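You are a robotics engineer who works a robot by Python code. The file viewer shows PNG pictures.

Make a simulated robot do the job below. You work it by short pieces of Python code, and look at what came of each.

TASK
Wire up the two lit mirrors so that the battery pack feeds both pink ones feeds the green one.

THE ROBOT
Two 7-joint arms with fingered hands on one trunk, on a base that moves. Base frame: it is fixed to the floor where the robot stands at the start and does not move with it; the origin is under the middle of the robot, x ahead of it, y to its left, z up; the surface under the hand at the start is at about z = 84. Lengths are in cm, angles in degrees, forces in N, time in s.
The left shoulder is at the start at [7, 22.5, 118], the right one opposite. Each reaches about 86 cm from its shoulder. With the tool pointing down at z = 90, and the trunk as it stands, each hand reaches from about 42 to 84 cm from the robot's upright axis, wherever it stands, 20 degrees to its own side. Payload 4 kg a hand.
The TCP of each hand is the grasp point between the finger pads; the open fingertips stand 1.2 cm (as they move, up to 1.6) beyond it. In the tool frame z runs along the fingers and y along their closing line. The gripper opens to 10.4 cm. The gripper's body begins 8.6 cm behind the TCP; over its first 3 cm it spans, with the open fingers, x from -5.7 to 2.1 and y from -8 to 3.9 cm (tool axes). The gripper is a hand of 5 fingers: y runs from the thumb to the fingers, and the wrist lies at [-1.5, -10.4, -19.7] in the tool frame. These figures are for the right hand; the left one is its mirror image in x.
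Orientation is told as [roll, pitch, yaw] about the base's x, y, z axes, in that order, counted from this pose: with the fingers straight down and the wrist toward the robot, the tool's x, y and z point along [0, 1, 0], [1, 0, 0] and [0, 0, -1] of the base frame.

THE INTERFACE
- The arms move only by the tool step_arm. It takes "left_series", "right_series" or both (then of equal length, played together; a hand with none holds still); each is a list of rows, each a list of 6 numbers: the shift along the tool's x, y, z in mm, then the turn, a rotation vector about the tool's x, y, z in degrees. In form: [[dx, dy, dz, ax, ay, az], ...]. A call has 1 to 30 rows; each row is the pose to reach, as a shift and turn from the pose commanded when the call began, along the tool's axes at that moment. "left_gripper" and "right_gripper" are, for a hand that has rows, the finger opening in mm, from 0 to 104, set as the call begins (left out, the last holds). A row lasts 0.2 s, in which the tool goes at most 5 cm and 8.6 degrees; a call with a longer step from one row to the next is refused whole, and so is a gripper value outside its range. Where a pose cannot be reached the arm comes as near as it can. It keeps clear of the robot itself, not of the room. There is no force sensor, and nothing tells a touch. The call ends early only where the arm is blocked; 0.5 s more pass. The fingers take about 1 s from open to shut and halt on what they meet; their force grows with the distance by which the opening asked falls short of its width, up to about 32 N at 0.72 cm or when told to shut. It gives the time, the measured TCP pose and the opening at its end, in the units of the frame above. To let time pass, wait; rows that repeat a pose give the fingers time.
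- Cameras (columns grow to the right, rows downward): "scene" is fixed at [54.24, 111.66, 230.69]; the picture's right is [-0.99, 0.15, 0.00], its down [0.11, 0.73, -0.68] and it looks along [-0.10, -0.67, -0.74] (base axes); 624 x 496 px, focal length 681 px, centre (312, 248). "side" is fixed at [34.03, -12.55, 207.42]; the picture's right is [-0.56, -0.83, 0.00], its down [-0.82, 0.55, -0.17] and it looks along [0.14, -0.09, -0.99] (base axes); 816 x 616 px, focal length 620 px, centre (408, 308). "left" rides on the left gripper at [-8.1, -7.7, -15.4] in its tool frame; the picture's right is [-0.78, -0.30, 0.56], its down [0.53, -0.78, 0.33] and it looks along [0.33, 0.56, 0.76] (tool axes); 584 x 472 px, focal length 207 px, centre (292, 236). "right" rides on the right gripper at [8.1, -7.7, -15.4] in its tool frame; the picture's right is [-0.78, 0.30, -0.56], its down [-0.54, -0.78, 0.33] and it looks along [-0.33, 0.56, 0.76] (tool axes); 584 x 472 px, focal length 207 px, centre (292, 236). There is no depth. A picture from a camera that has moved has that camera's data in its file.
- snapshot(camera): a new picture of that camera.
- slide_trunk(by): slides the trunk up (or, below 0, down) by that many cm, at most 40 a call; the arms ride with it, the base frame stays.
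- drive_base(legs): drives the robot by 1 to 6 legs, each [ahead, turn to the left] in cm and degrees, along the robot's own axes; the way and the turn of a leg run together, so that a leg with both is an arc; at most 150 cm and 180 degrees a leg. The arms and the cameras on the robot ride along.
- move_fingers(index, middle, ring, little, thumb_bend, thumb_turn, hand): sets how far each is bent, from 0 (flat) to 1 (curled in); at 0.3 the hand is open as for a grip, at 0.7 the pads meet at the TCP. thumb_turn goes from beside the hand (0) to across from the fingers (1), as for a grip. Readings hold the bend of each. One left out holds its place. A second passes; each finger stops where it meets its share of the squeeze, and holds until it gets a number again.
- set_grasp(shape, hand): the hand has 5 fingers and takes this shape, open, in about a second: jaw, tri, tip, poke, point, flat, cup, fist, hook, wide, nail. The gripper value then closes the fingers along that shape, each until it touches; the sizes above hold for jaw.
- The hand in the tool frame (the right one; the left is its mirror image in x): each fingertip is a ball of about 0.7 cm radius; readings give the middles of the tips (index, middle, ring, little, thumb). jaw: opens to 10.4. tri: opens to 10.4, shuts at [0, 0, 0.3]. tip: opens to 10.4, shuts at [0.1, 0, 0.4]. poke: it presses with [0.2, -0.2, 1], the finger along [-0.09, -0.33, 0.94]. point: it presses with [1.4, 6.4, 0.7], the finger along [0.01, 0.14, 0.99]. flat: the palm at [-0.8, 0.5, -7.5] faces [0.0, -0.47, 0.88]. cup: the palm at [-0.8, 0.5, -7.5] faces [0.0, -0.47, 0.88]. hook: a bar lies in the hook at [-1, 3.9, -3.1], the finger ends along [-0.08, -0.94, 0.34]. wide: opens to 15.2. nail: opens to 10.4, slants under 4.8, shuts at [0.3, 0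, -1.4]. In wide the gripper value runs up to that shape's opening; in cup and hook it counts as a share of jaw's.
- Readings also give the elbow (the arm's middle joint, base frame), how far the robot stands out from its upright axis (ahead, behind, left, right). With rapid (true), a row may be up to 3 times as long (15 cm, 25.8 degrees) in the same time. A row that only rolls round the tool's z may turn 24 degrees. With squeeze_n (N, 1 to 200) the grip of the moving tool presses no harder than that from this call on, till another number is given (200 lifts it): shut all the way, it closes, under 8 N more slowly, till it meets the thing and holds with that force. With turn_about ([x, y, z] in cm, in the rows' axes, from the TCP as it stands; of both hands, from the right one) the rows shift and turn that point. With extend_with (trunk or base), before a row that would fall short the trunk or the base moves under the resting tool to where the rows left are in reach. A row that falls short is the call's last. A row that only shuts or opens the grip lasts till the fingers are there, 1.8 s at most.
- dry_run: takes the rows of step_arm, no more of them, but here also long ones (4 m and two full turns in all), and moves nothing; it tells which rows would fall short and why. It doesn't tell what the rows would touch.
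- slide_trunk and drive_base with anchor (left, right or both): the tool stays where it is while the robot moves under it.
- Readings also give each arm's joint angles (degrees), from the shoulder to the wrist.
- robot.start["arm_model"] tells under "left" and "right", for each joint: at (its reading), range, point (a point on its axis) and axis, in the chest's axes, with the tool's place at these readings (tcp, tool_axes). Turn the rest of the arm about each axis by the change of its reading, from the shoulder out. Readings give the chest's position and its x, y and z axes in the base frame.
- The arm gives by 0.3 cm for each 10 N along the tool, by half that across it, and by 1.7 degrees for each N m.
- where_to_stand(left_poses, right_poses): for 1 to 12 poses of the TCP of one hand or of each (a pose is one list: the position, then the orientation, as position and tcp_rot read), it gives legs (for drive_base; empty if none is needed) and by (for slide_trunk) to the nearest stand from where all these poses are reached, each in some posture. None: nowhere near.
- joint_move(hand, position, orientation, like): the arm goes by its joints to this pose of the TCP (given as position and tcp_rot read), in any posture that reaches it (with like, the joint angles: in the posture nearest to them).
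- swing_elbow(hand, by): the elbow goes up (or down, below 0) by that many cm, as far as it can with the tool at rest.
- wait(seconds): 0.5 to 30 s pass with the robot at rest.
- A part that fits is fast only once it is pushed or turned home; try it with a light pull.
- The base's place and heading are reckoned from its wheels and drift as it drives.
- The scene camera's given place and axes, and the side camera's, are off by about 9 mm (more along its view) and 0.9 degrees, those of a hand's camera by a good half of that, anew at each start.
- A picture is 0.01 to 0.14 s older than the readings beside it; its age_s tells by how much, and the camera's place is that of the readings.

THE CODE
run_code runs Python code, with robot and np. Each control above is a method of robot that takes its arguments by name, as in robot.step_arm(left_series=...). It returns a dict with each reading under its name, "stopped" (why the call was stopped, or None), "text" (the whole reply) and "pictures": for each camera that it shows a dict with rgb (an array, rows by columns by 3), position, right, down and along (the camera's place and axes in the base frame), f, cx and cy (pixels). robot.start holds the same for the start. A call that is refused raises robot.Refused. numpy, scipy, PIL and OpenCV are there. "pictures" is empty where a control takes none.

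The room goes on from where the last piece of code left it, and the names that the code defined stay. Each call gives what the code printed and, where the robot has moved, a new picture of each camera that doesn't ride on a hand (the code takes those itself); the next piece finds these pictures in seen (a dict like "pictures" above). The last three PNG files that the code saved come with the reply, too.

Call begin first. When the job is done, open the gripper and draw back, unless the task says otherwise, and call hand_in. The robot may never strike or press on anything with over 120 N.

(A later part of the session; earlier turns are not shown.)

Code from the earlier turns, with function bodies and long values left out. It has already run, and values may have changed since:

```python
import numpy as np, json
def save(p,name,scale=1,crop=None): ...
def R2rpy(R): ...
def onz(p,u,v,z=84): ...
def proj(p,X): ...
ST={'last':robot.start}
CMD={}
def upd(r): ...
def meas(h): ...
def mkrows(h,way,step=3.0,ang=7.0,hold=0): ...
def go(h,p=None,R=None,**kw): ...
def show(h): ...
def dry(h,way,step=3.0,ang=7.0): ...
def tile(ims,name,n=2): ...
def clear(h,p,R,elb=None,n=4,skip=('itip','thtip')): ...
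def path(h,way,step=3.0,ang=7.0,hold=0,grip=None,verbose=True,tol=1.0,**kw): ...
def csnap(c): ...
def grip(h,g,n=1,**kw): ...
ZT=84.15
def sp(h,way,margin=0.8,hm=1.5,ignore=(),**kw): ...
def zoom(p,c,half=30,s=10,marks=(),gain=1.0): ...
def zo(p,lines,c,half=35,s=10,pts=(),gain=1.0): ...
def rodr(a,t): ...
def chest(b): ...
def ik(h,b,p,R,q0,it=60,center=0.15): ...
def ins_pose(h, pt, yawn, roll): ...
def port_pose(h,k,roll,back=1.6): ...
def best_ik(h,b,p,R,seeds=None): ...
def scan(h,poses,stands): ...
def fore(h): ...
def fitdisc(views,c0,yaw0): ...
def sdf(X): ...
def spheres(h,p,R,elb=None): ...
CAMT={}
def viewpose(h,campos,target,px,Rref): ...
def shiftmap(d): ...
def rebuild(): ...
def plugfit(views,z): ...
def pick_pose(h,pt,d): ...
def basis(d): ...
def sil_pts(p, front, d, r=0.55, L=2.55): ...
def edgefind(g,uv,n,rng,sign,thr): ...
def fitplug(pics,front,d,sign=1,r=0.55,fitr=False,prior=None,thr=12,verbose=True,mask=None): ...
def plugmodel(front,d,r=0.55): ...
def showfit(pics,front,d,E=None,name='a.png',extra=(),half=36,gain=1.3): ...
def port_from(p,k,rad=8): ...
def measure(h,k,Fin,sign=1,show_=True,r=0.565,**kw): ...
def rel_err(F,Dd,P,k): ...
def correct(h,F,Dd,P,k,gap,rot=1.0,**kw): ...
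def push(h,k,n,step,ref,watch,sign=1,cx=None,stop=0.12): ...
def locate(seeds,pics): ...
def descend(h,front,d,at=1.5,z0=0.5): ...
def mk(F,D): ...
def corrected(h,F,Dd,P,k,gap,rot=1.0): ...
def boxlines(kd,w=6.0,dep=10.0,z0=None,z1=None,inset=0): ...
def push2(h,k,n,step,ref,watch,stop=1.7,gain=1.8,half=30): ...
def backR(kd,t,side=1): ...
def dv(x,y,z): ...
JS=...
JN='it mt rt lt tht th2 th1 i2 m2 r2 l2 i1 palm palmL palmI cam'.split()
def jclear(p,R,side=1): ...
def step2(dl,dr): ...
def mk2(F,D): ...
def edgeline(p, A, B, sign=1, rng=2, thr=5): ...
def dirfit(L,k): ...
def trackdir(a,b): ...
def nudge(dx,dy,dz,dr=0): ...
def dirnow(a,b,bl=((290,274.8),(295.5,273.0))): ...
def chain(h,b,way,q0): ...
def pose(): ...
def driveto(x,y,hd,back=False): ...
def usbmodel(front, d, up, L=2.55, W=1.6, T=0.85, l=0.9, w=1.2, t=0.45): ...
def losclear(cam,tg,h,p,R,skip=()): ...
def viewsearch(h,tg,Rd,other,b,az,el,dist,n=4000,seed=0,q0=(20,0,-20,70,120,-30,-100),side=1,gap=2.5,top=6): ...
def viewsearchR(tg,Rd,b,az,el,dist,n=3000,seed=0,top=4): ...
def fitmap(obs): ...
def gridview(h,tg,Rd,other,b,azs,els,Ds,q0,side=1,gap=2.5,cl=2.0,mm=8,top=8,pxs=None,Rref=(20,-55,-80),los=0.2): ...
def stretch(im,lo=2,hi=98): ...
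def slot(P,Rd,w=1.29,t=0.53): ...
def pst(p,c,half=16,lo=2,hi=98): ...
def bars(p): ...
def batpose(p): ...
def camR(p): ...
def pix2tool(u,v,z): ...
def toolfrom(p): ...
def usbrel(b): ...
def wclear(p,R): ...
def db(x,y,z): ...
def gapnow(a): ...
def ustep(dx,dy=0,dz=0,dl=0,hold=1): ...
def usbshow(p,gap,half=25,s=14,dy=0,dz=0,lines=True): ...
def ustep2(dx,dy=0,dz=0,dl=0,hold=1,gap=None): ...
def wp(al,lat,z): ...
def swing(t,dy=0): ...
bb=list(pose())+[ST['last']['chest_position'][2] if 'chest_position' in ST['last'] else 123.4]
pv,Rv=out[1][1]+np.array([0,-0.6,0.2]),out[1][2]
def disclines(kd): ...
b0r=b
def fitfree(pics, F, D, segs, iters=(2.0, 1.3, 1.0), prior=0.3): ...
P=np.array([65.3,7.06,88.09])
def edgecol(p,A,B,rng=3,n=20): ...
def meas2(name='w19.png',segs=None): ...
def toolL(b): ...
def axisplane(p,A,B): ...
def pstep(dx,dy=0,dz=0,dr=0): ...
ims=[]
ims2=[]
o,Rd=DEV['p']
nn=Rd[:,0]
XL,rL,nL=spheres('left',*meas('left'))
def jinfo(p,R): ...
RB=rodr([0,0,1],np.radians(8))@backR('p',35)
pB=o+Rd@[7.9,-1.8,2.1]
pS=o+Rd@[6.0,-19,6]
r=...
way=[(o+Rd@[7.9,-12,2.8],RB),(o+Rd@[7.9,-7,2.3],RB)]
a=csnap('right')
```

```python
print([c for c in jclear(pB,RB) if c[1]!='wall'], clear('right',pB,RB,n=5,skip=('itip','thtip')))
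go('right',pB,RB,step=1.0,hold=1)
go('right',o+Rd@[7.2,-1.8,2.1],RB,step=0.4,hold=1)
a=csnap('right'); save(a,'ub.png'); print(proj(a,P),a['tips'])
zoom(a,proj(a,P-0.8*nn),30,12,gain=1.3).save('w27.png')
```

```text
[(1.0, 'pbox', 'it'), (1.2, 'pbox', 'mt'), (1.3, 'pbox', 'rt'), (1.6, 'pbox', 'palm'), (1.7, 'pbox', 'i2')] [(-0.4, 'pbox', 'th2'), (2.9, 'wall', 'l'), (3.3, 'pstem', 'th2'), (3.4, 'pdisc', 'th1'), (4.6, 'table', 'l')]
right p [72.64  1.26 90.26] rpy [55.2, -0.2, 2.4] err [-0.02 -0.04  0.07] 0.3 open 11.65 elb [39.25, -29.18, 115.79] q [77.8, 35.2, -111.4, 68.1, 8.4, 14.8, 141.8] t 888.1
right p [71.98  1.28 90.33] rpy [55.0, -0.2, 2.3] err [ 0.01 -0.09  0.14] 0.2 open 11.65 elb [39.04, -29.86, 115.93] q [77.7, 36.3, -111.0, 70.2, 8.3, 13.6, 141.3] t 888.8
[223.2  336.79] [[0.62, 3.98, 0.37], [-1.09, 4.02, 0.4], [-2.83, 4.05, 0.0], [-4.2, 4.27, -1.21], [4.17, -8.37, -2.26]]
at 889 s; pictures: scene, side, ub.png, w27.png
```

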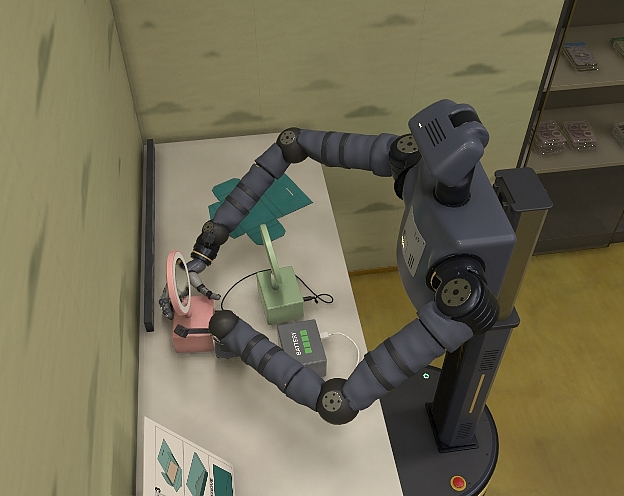

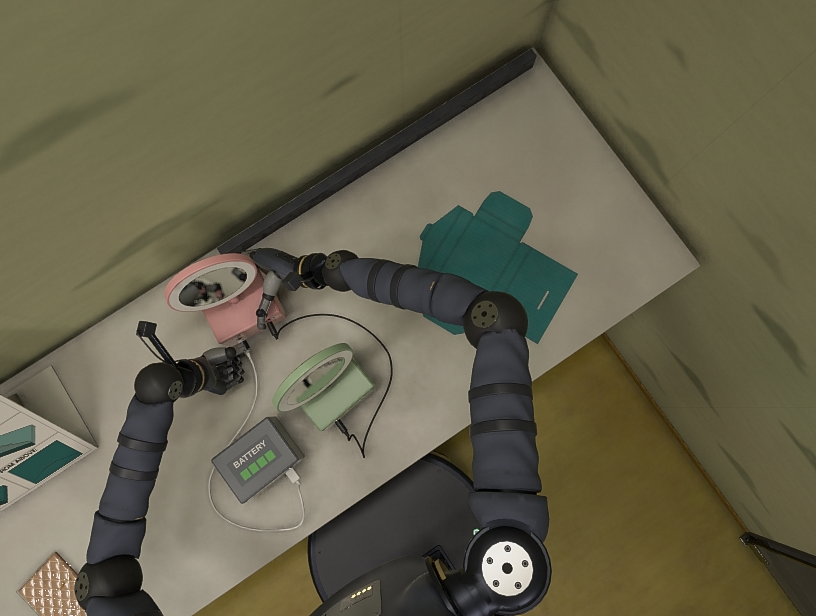

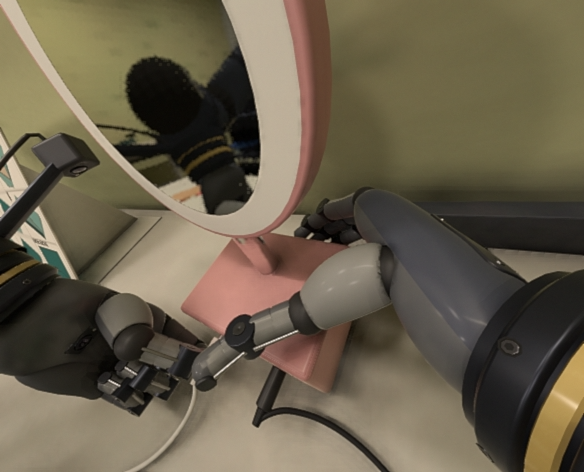

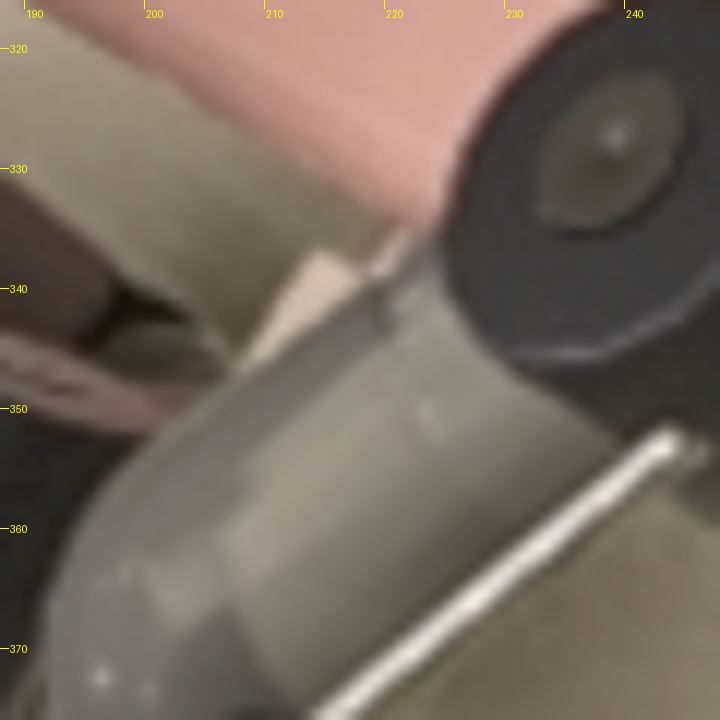

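```python
r=upd(robot.move_fingers(thumb_turn=0.91,hand='right')); print(r['right_fingertips'],r['right_bend'])
def bstep(dx,dy=0,dz=0,dr=0):
    if dr: go('right',CMD['right'][0]-dr*nn,hold=0 if (dx or dy or dz) else 1,verbose=False)
    if dx or dy or dz: go('left',CMD['left'][0]+Rd@np.array([dx,dy,dz]),hold=1,verbose=False)
    a=csnap('right'); b=csnap('left')
    print('cmd',(Rd.T@(CMD['left'][0]-P)).round(2),'Llag',Rd.T@(meas('left')[0]-CMD['left'][0]),'R',(Rd.T@(CMD['right'][0]-o))[0].round(2),'Rlag',Rd.T@(meas('right')[0]-CMD['right'][0]),ST['last']['left_opening'],b['tips'][0],b['tips'][4],a['tips'][0],a['tips'][1])
    ims.append(zoom(a,(214,340),19,10,gain=1.3)); ims2.append(zoom(b,(285,272),24,8,gain=1.4)); return a,b
ims=[];ims2=[]
a,b=bstep(0,0,0,0.2)
a,b=bstep(0,0,0,0.15)
tile(ims+ims2,'w28.png',2)
```

```text
[[0.62, 3.98, 0.37], [-1.09, 4.02, 0.4], [-2.83, 4.05, 0.0], [-4.2, 4.27, -1.21], [3.31, -8.48, -2.12]] [0.45, 0.45, 0.45, 0.45, 0.0, 0.86]
cmd [-1.95 -0.92 -0.57] Llag [-0.34 -0.13 -0.15] R 7.0 Rlag [-0.04  0.04  0.07] 0.59 [-0.34, 0.87, -1.41] [-0.26, -1.15, -1.49] [0.62, 3.98, 0.37] [-1.09, 4.02, 0.4]
cmd [-1.95 -0.92 -0.57] Llag [-0.34 -0.14 -0.16] R 6.85 Rlag [ 0.12 -0.01 -0.04] 0.59 [-0.34, 0.87, -1.41] [-0.26, -1.15, -1.49] [0.65, 4.07, 0.42] [-1.09, 4.02, 0.4]
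at 891 s; pictures: scene, side, w28.png
```

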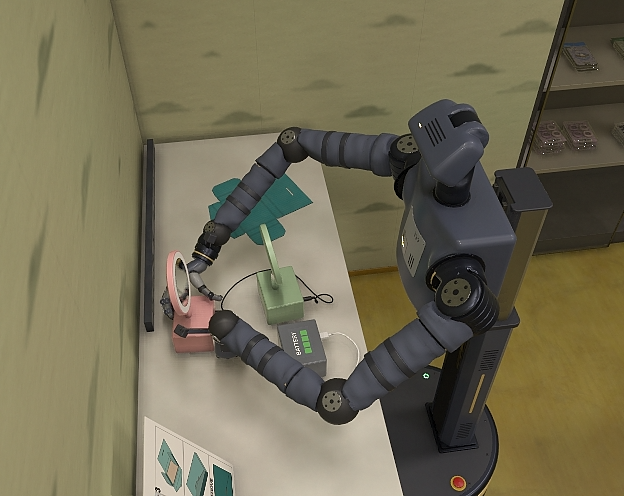

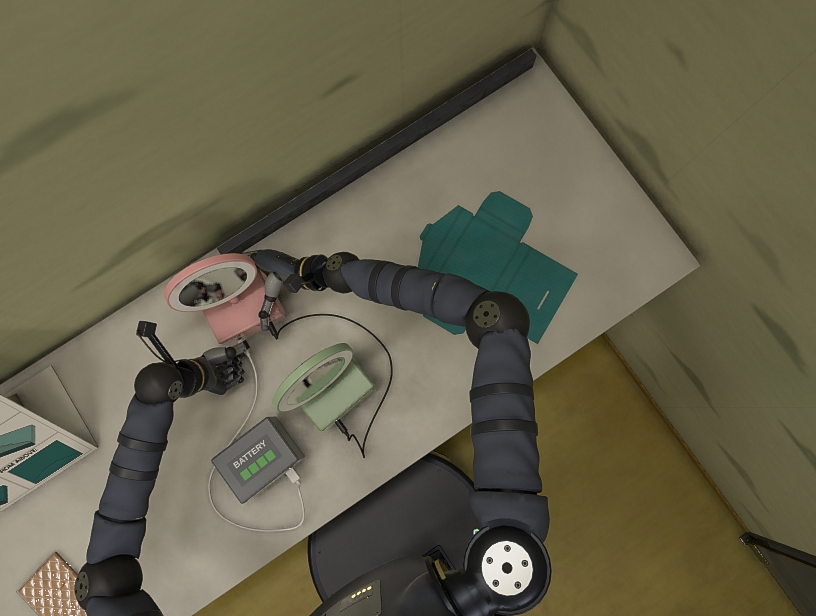

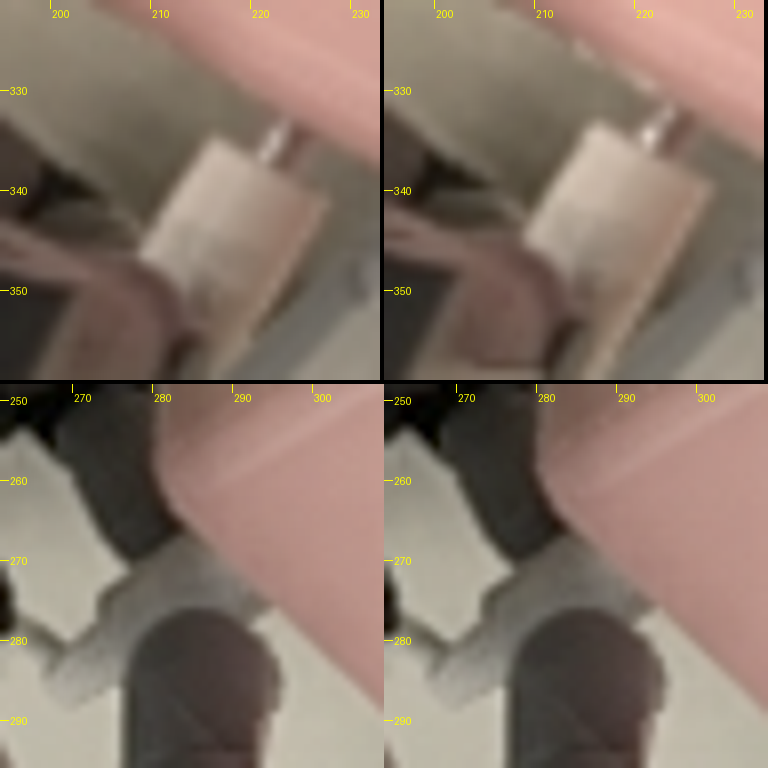

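```python
def boxyaw(pic):
    A_,B_,sd=edgecol(pic,proj(pic,o+Rd@[0.2,5,3.4]),proj(pic,o+Rd@[0.2,-4,3.4]),rng=5); XA,XB=onz(pic,*A_,ZT+7.3),onz(pic,*B_,ZT+7.3); v=XA-XB
    return np.degrees(np.arctan2(-v[0],v[1])),sd
print(boxyaw(b))
e1=edgeline(a,(215.8,334.5),(209.3,344),sign=-1,thr=4); e2=edgeline(a,(227,340.5),(217,357),sign=1,thr=4)
e1b=edgeline(a,(215.8,334.5),(209.3,344),sign=1,thr=4); 
print(e1[1:],e1b[1:],e2[1:])
tile([zo(a,plugmodel(P-0.3*nn,nn,0.565),P-1.2*nn,24,14,gain=1.3),zo(b,plugmodel(P-0.3*nn,nn,0.565),P-2*nn,24,14,gain=1.5)],'w29.png',2)
```

```text
(np.float64(-6.309185228559466), np.float64(0.2192596908464364))
(array([217.11, 335.39]), array([210.92, 345.11]), np.float64(0.22250238096705513)) (array([215.33, 334.18]), array([209.21, 343.94]), np.float64(0.07443208383947432)) (array([226.19, 340.01]), array([216.05, 356.43]), np.float64(0.15381980146147012))
at 891 s; pictures: w29.png
```

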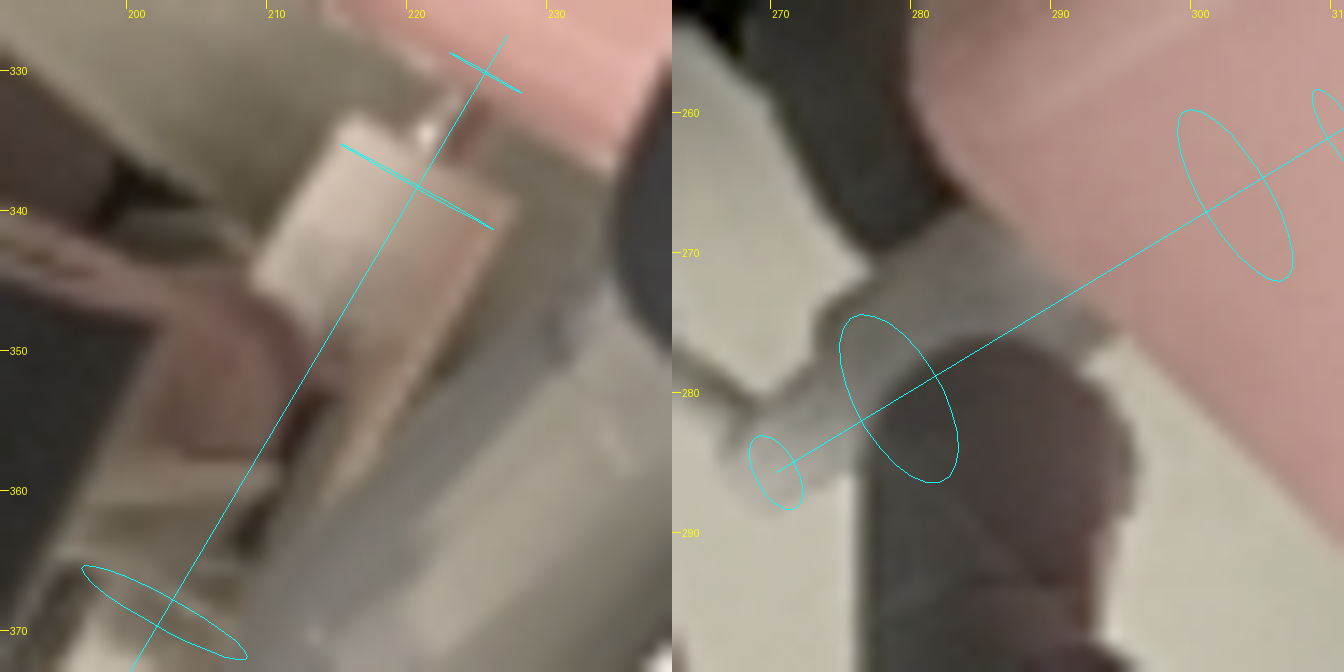

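```python
def dirnow(a,b,tail=(268.6,285.2),hole=None):
    e1=edgeline(a,(215.5,334.3),(209.3,344),sign=1,thr=4); e2=edgeline(a,(226.5,340.2),(216.3,356.5),sign=1,thr=4)
    l1=edgeline(b,(274,273.3),(283.5,267),sign=1,thr=3) if False else None
    out=[]
    mL=axisplane(b,(302.4,263.8),tail)
    for m in (e1[0],e2[0]):
        d=np.cross(m,mL); d/=np.linalg.norm(d); d*=np.sign(d@nn); out.append(np.degrees([np.arctan2(d[1],d[0]),np.arcsin(d[2])]).round(1))
    print('plug yaw,pitch',out,'box',boxyaw(b)[0].round(1))
dirnow(a,b)
ims=[];ims2=[]
a,b=bstep(0.15,-0.06,0.05,0.1); dirnow(a,b)
a,b=bstep(0.15,0,0.08,0.1); dirnow(a,b)
tile(ims+ims2,'w30.png',2)
```

```text
plug yaw,pitch [array([-5.5, -1.2]), array([-6.3, -2.4])] box -6.3
cmd [-1.8  -0.98 -0.52] Llag [-0.43 -0.08 -0.2 ] R 6.75 Rlag [0.09 0.   0.11] 0.59 [-0.34, 0.87, -1.41] [-0.26, -1.15, -1.49] [0.36, 4.06, 0.33] [-1.12, 4.0, 0.28]
plug yaw,pitch [array([-5.9, -2. ]), array([-6.8, -3.2])] box -6.3
cmd [-1.65 -0.98 -0.44] Llag [-0.43  0.1  -0.33] R 6.65 Rlag [ 0.21 -0.22  0.04] 0.59 [-0.34, 0.87, -1.41] [-0.26, -1.15, -1.49] [0.74, 3.95, 0.33] [-0.86, 3.88, 0.53]
plug yaw,pitch [array([-5.8, -2. ]), array([-6.8, -3.5])] box -6.3
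at 895 s; pictures: scene, side, w30.png
```

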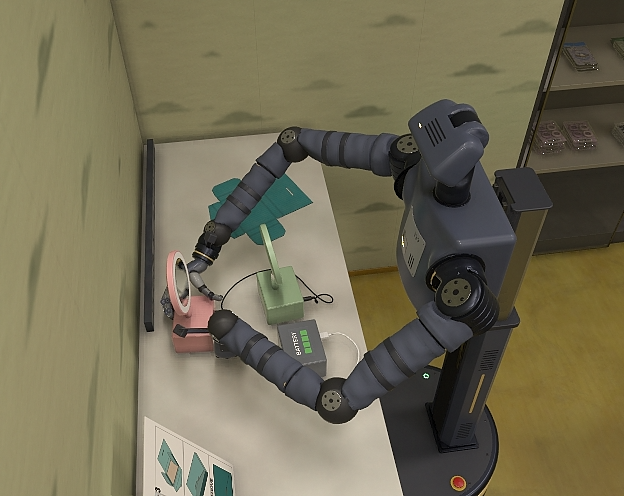

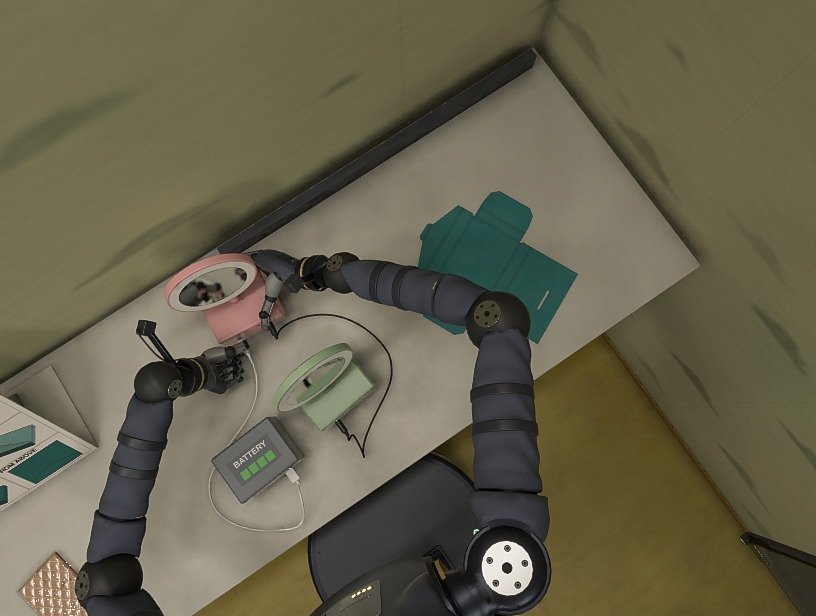

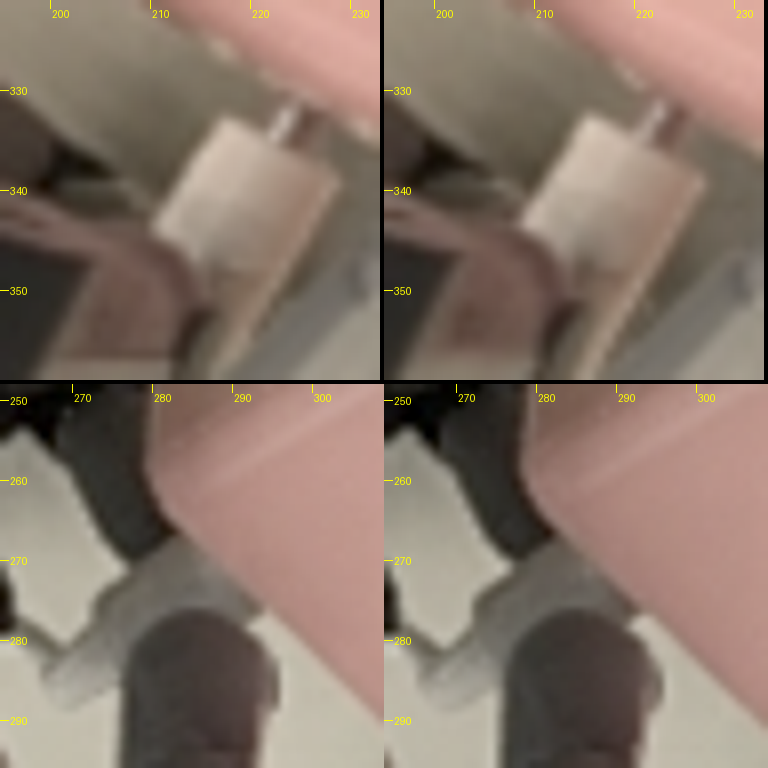

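```python
ims=[];ims2=[]
a,b=bstep(0,0,-0.13); dirnow(a,b)
a,b=bstep(0,0.0,-0.1); dirnow(a,b)
a,b=bstep(0,-0.12,0.0); dirnow(a,b)
tile(ims+ims2,'w31.png',3)
```

```text
cmd [-1.65 -0.98 -0.57] Llag [-0.41  0.04 -0.1 ] R 6.65 Rlag [0.13 0.14 0.2 ] 0.59 [-0.34, 0.87, -1.41] [-0.17, -1.23, -1.51] [0.4, 3.98, 0.29] [-0.96, 4.08, 0.3]
plug yaw,pitch [array([-6. , -2.4]), array([-13.7, -13.5])] box -6.3
cmd [-1.65 -0.98 -0.67] Llag [-0.41  0.04 -0.01] R 6.65 Rlag [0.14 0.1  0.18] 0.59 [-0.34, 0.87, -1.41] [-0.17, -1.23, -1.51] [0.4, 3.98, 0.29] [-1.1, 4.04, 0.39]
plug yaw,pitch [array([-4.5, -0.1]), array([-10.4,  -8.8])] box -6.2
cmd [-1.65 -1.1  -0.67] Llag [-0.47  0.04 -0.1 ] R 6.65 Rlag [ 0.27 -0.04  0.06] 0.59 [-0.34, 0.87, -1.41] [-0.17, -1.23, -1.51] [0.71, 4.0, 0.42] [-1.1, 3.82, 0.37]
plug yaw,pitch [array([-4.3,  0.3]), array([-5. , -0.8])] box -6.3
at 897 s; pictures: scene, side, w31.png
```

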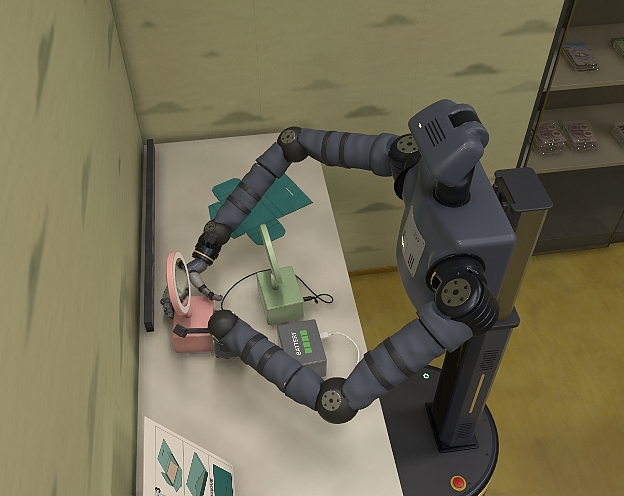

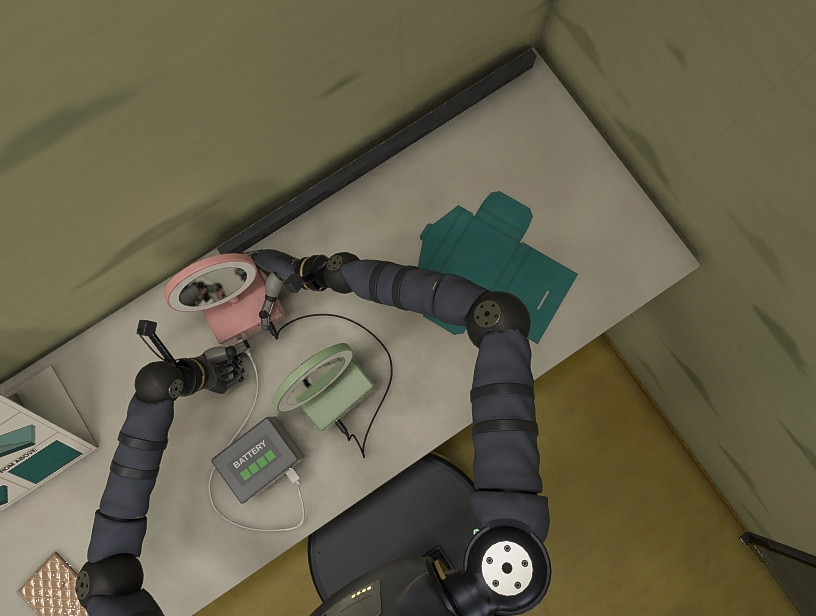

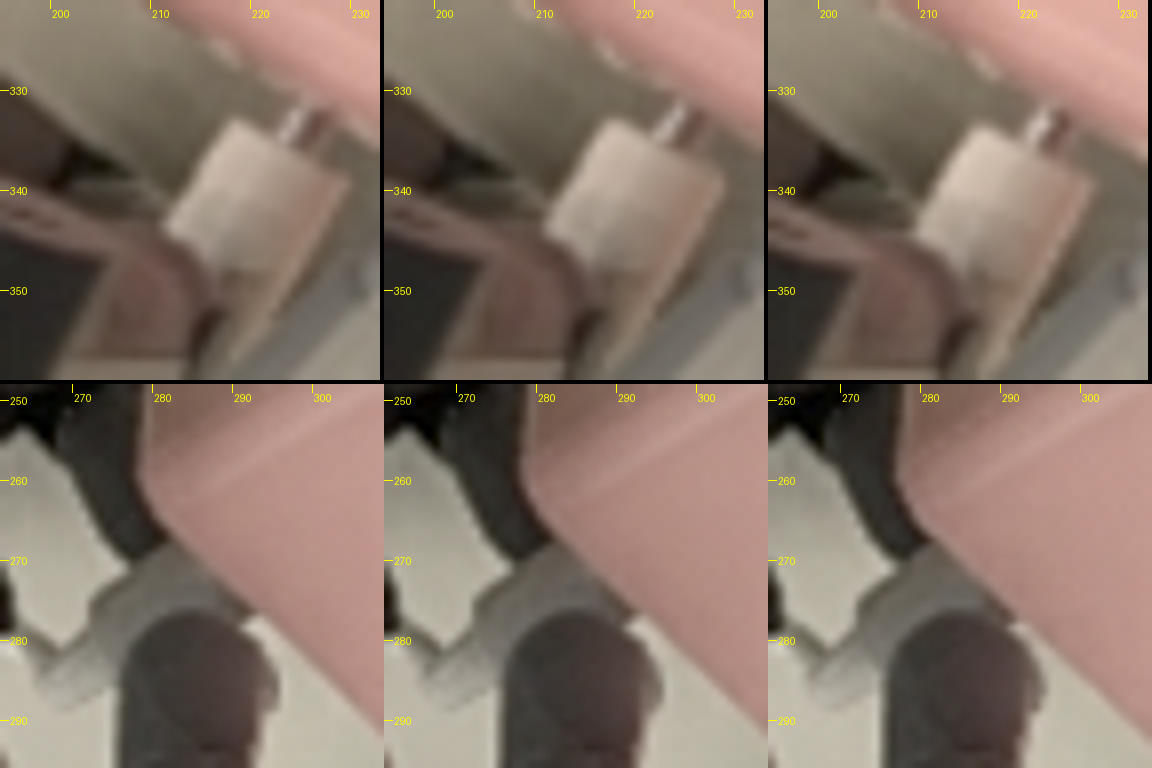

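```python
ims=[];ims2=[]
a,b=bstep(-0.2,0.05,0,-0.1)
a,b=bstep(-0.2,0,-0.04,0)
grip('left',11,4)
a,b=bstep(0,0,0,0)
a,b=bstep(-0.75,0,0,0)
tile(ims+ims2,'w32.png',4)
```

```text
cmd [-1.85 -1.05 -0.67] Llag [-0.23  0.11 -0.01] R 6.75 Rlag [ 0.14 -0.03  0.12] 0.58 [-0.34, 0.87, -1.41] [-0.31, -1.24, -1.5] [0.23, 3.93, 0.36] [-1.32, 3.89, 0.37]
cmd [-2.05 -1.05 -0.71] Llag [-0.08  0.14  0.06] R 6.75 Rlag [ 0.09 -0.07 -0.01] 0.58 [-0.34, 0.87, -1.41] [-0.5, -1.25, -1.61] [0.48, 4.11, 0.34] [-1.03, 4.03, 0.41]
11 open 1.03 idx [-0.31, 1.08, -1.37] th [-0.28, -1.4, -1.51] mid [0.8, -0.17, -5.92] [0.74, 1.0, 1.0, 1.0, 0.5, 1.0]
cmd [-2.05 -1.05 -0.71] Llag [-0.2  -0.06  0.13] R 6.75 Rlag [ 0.13 -0.06 -0.03] 1.03 [-0.31, 1.08, -1.37] [-0.28, -1.4, -1.51] [0.69, 3.97, 0.36] [-1.02, 3.95, 0.35]
cmd [-2.8  -1.05 -0.71] Llag [-0.05  0.1  -0.03] R 6.75 Rlag [0.17 0.02 0.11] 1.0 [-0.34, 1.17, -1.26] [-0.28, -1.4, -1.51] [0.13, 3.99, 0.51] [-1.02, 3.95, 0.35]
at 902 s; pictures: scene, side, w32.png
```

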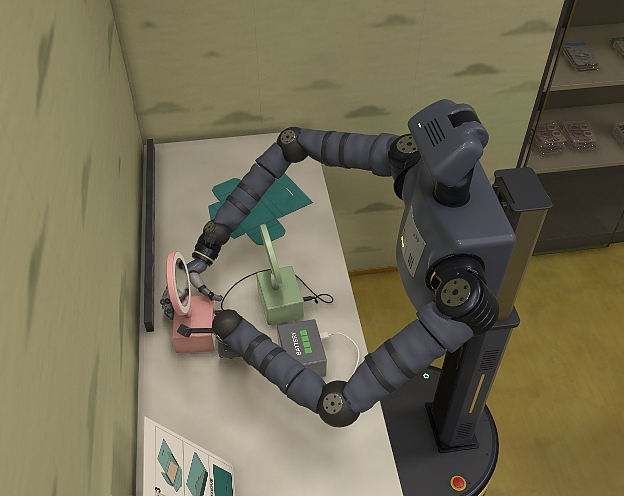

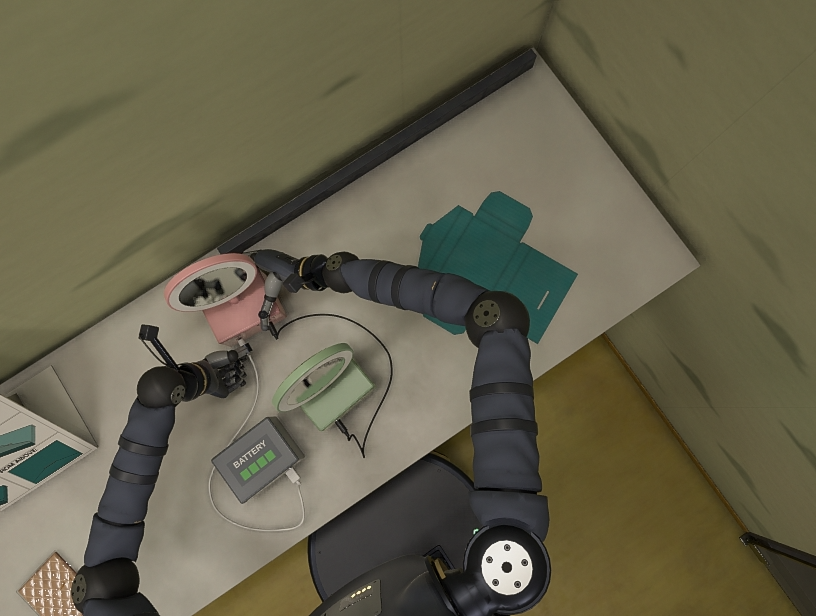

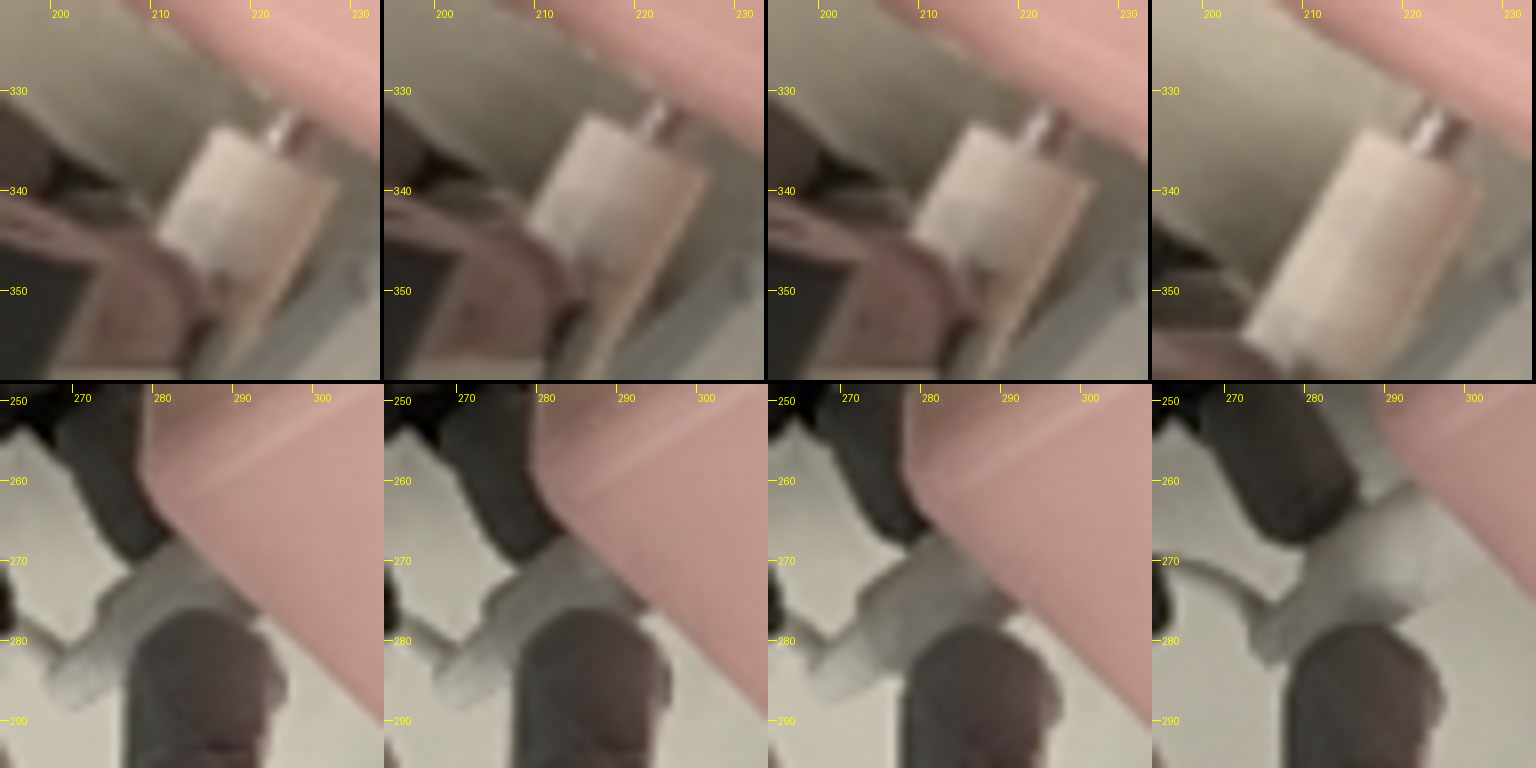

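```python
ims=[];ims2=[]
grip('left',0,3,squeeze_n=8); grip('left',0,2,squeeze_n=16)
def dirnow2(a,b):
    try:
        e1=edgeline(a,(215.3,335),(205,352),sign=1,thr=4); print('edge',e1[1].round(1),e1[2].round(1),round(e1[3],2),'angle',np.degrees(np.arctan2(*(e1[1]-e1[2])[::-1])).round(1),'ideal',end=' ')
        yb=np.radians(boxyaw(b)[0]); n_=np.array([np.cos(yb),np.sin(yb),0]); s_=P+0.565*np.array([0,0.8,0.6]); u=proj(a,np.array([s_-0.3*n_,s_-2*n_])); print(np.degrees(np.arctan2(*(u[0]-u[1])[::-1])).round(1),'box',np.degrees(yb).round(1))
    except Exception as ex: print(ex)
a,b=bstep(0,0,0,0); dirnow2(a,b)
a,b=bstep(0.2,0,0.04,0.05); dirnow2(a,b)
a,b=bstep(0.2,0,0.06,0.1); dirnow2(a,b)
tile(ims+ims2,'w33.png',3)
```

```text
0 open 0.68 idx [-0.3, 1.0, -1.47] th [-0.37, -1.21, -1.52] mid [0.93, -0.39, -5.59] [0.75, 0.99, 1.0, 1.0, 0.5, 1.0]
0 open 0.56 idx [-0.63, 0.9, -1.24] th [-0.29, -1.09, -1.49] mid [0.92, -0.3, -5.93] [0.75, 1.0, 1.0, 1.0, 0.5, 1.0]
cmd [-2.8  -1.05 -0.71] Llag [-0.16 -0.   -0.02] R 6.75 Rlag [ 0.22 -0.06  0.12] 0.56 [-0.63, 0.9, -1.24] [-0.29, -1.09, -1.49] [0.33, 4.02, 0.48] [-1.08, 4.09, 0.35]
edge [216.  335.4] [205.7 352.5] 0.08 angle -59.0 ideal -58.3 box -6.2
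cmd [-2.6  -1.05 -0.67] Llag [-0.36  0.12 -0.12] R 6.7 Rlag [ 0.1  -0.2   0.01] 0.57 [-0.63, 0.9, -1.24] [-0.37, -1.03, -1.58] [0.85, 3.99, 0.44] [-1.02, 3.88, 0.44]
edge [214.1 334.3] [204.4 351.6] 0.07 angle -60.8 ideal -58.3 box -6.4
cmd [-2.4  -1.05 -0.61] Llag [-0.43 -0.01 -0.01] R 6.6 Rlag [ 0.07 -0.03  0.07] 0.6 [-0.41, 0.96, -1.47] [-0.38, -1.12, -1.59] [0.56, 4.2, 0.28] [-1.4, 4.23, 0.21]
edge [215.9 335.4] [206.2 352.8] 0.07 angle -60.7 ideal -58.5 box -6.4
at 908 s; pictures: scene, side, w33.png
```

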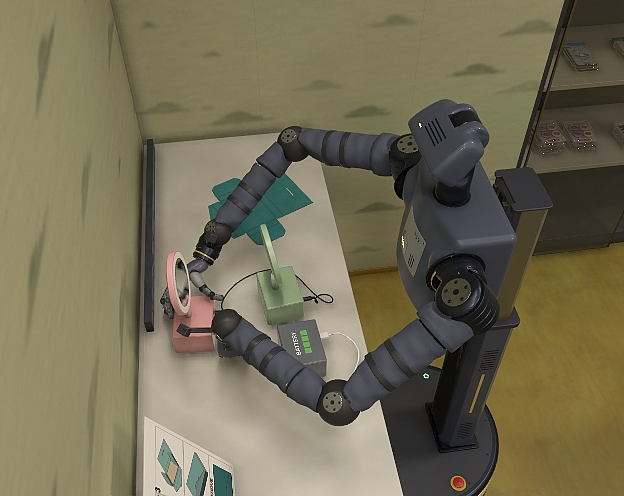

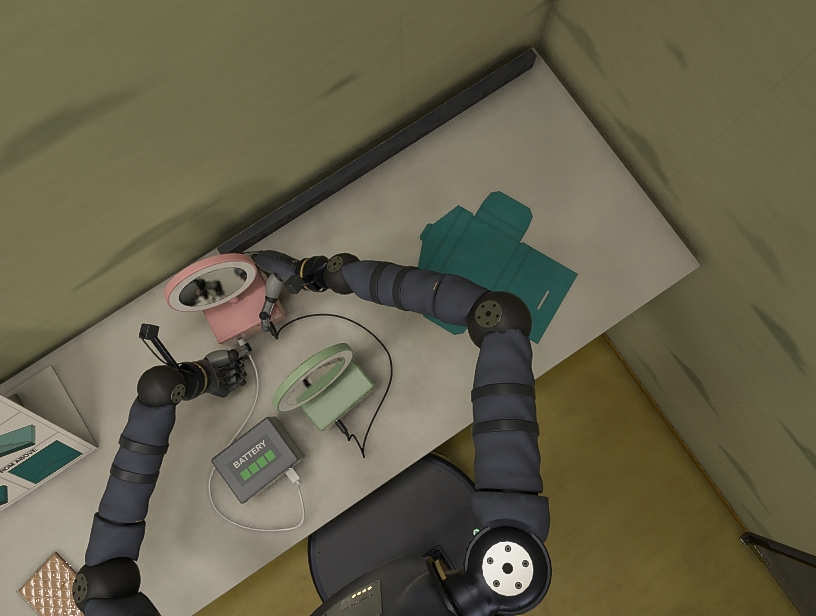

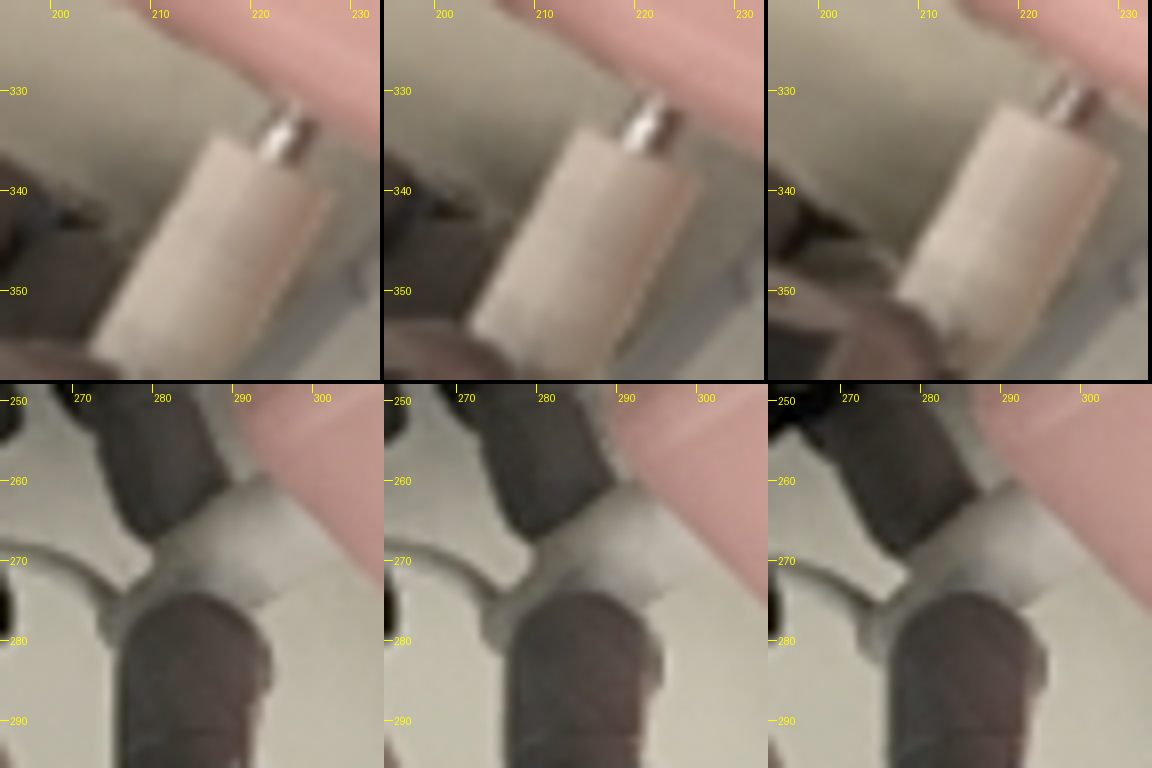

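```python
ims=[];ims2=[]
def dirnow2(a,b,sh=(0,0)):
    try:
        sh=np.array(sh); e1=edgeline(a,np.array((217.3,333))+sh,np.array((208.5,348.5))+sh,sign=1,thr=4,rng=3); print('   edge',e1[1].round(1),e1[2].round(1),round(e1[3],2),'angle',np.degrees(np.arctan2(*(e1[1]-e1[2])[::-1])).round(1),'ideal',end=' ')
        yb=np.radians(boxyaw(b)[0]); n_=np.array([np.cos(yb),np.sin(yb),0]); s_=P+0.565*np.array([0,0.8,0.6]); u=proj(a,np.array([s_-0.3*n_,s_-2*n_])); print(np.degrees(np.arctan2(*(u[0]-u[1])[::-1])).round(1),'box',np.degrees(yb).round(1))
    except Exception as ex: print(ex)
a,b=bstep(0.05,0.1,0.08,0.05); dirnow2(a,b)
a,b=bstep(0.12,0.0,0.04,0.08); dirnow2(a,b)
tile(ims+ims2,'w34.png',2)
```

```text
cmd [-2.35 -0.95 -0.53] Llag [-0.38  0.02 -0.04] R 6.55 Rlag [0.08 0.01 0.38] 0.63 [-0.41, 0.96, -1.47] [-0.39, -1.13, -1.59] [0.43, 4.13, 0.41] [-0.96, 3.93, 0.37]
   edge [217.8 333.3] [208.1 348.3] 0.08 angle -57.1 ideal -58.4 box -6.4
cmd [-2.23 -0.95 -0.49] Llag [-0.32  0.06  0.05] R 6.47 Rlag [ 0.25 -0.19  0.12] 0.63 [-0.41, 0.96, -1.47] [-0.39, -1.13, -1.59] [0.91, 4.06, 0.48] [-0.78, 3.99, 0.62]
   edge [215.1 331.7] [205.3 346.7] 0.07 angle -56.9 ideal -58.3 box -6.5
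at 911 s; pictures: scene, side, w34.png
```

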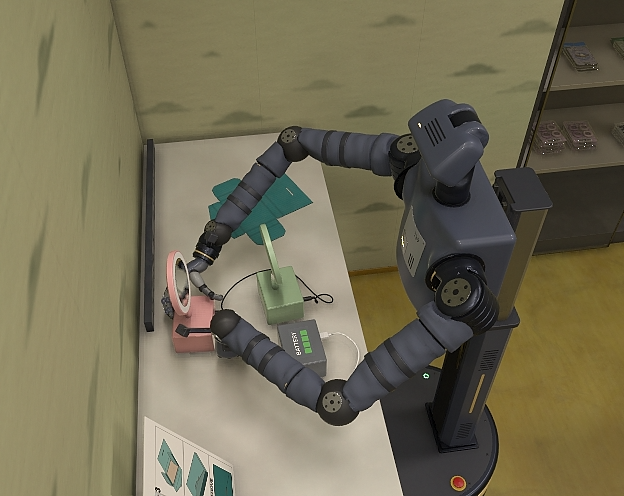

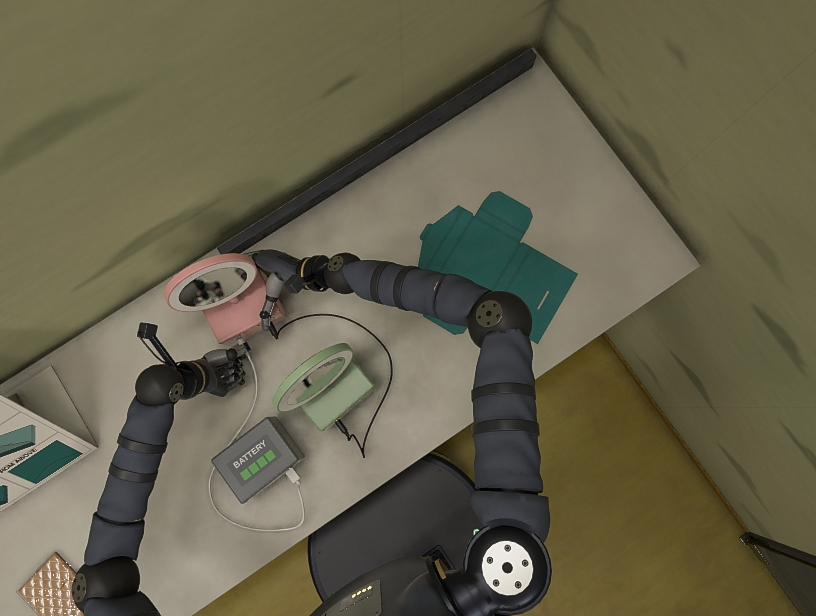

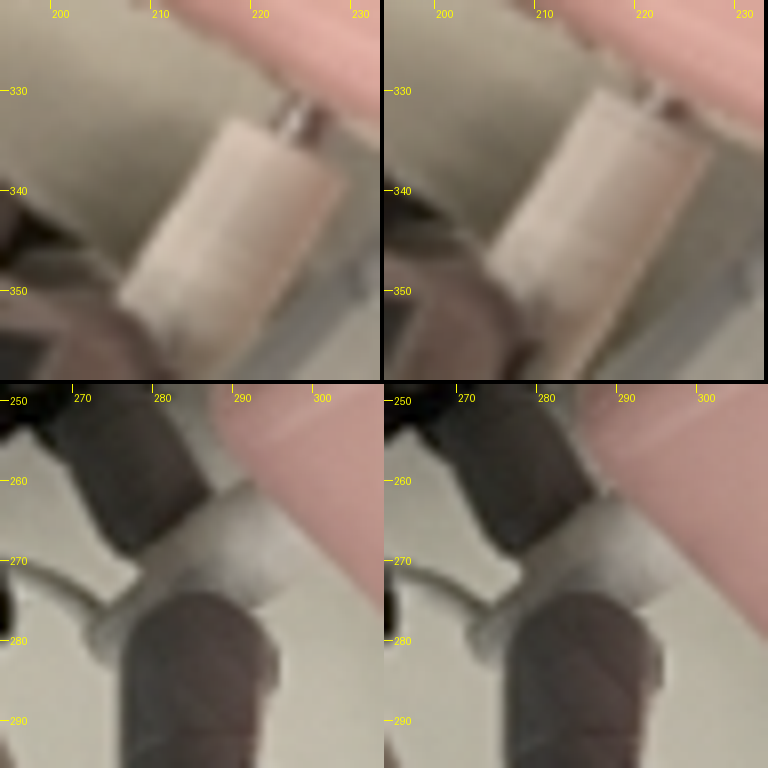

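```python
ims=[];ims2=[]
a,b=bstep(0.13,-0.02,0.0,0.05); dirnow2(a,b,(-1,-2))
a,b=bstep(0.13,0.0,0.02,0.05); dirnow2(a,b,(-1,-2))
tile(ims+ims2,'w35.png',2)
```

```text
cmd [-2.1  -0.97 -0.49] Llag [-0.49  0.16  0.03] R 6.42 Rlag [0.34 0.13 0.26] 0.63 [-0.41, 0.96, -1.47] [-0.39, -1.13, -1.59] [0.31, 4.09, 0.3] [-1.4, 4.04, 0.4]
   edge [218.9 332.4] [208.8 347.3] 0.04 angle -56.0 ideal -58.6 box -6.4
cmd [-1.97 -0.97 -0.47] Llag [-0.5  -0.   -0.09] R 6.37 Rlag [ 0.47 -0.19  0.22] 0.62 [-0.41, 0.96, -1.47] [-0.34, -1.2, -1.53] [0.78, 4.14, 0.37] [-1.02, 4.0, 0.46]
   edge [216.6 331.2] [207.  346.2] 0.09 angle -57.5 ideal -58.2 box -6.4
at 914 s; pictures: scene, side, w35.png
```

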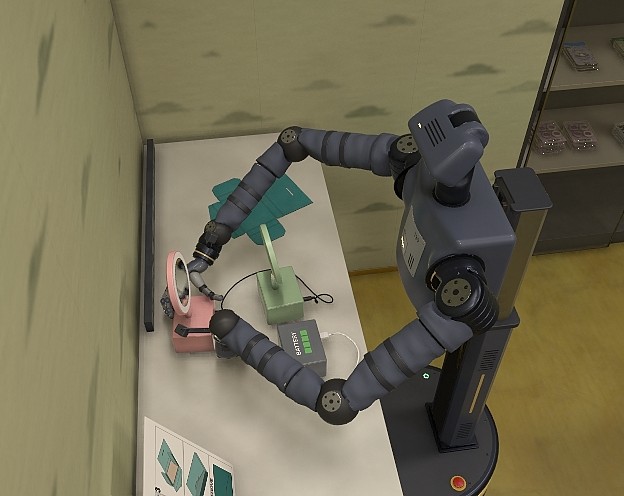

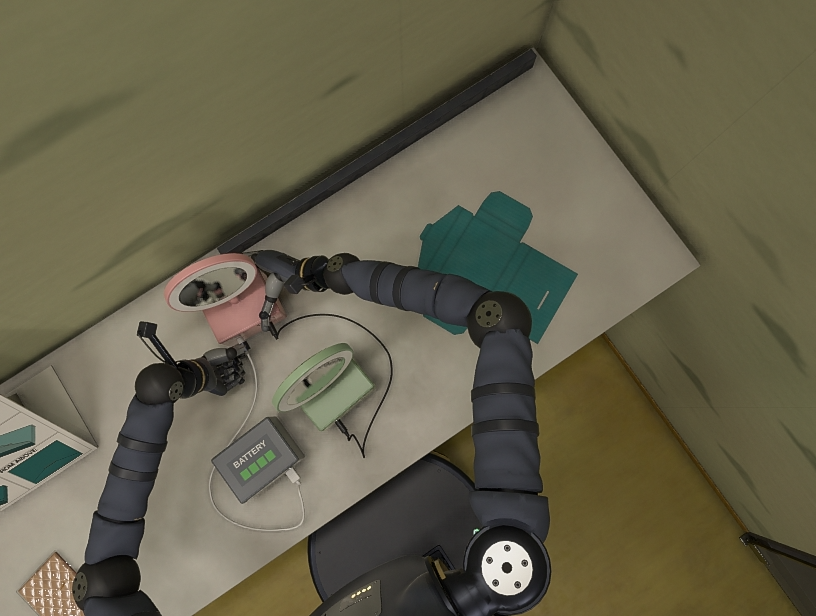

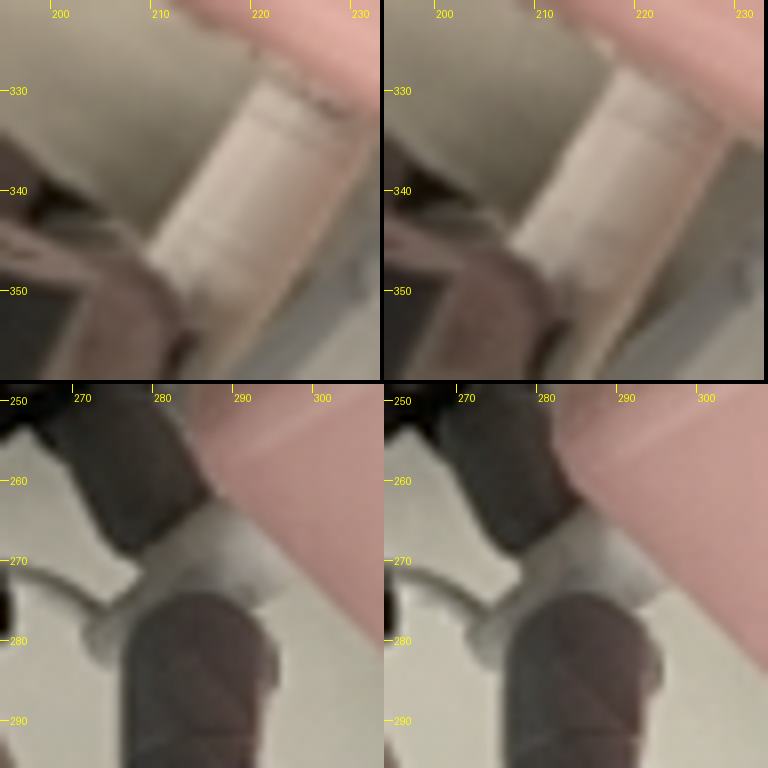

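```python
ims=[];ims2=[]
a,b=bstep(0.07,0,0.0,0.0)
a,b=bstep(-0.25,0,-0.05,-0.2)
a,b=bstep(-0.25,0,-0.05,-0.3)
a,b=bstep(-0.18,0,0,-0.1)
tile(ims+ims2,'w36.png',4)
```

```text
cmd [-1.9  -0.97 -0.47] Llag [-0.56 -0.01 -0.11] R 6.37 Rlag [0.45 0.05 0.24] 0.62 [-0.41, 0.96, -1.47] [-0.34, -1.2, -1.53] [0.4, 4.14, 0.41] [-1.22, 3.99, 0.32]
cmd [-2.15 -0.97 -0.52] Llag [-0.18 -0.09 -0.25] R 6.57 Rlag [ 0.25 -0.31  0.03] 0.64 [-0.59, 0.96, -1.36] [-0.37, -1.17, -1.48] [0.89, 3.89, 0.4] [-0.79, 4.05, 0.46]
cmd [-2.4  -0.97 -0.57] Llag [-0.04  0.13  0.05] R 6.87 Rlag [0.13 0.09 0.16] 0.6 [-0.41, 0.9, -1.45] [-0.37, -1.17, -1.48] [0.25, 3.93, 0.42] [-1.2, 4.0, 0.39]
cmd [-2.58 -0.97 -0.57] Llag [-0.16  0.03 -0.19] R 6.97 Rlag [ 0.05  0.01 -0.11] 0.62 [-0.96, 0.89, -1.28] [-0.61, -1.08, -1.47] [0.86, 4.06, 0.32] [-1.09, 3.87, 0.44]
at 920 s; pictures: scene, side, w36.png
```

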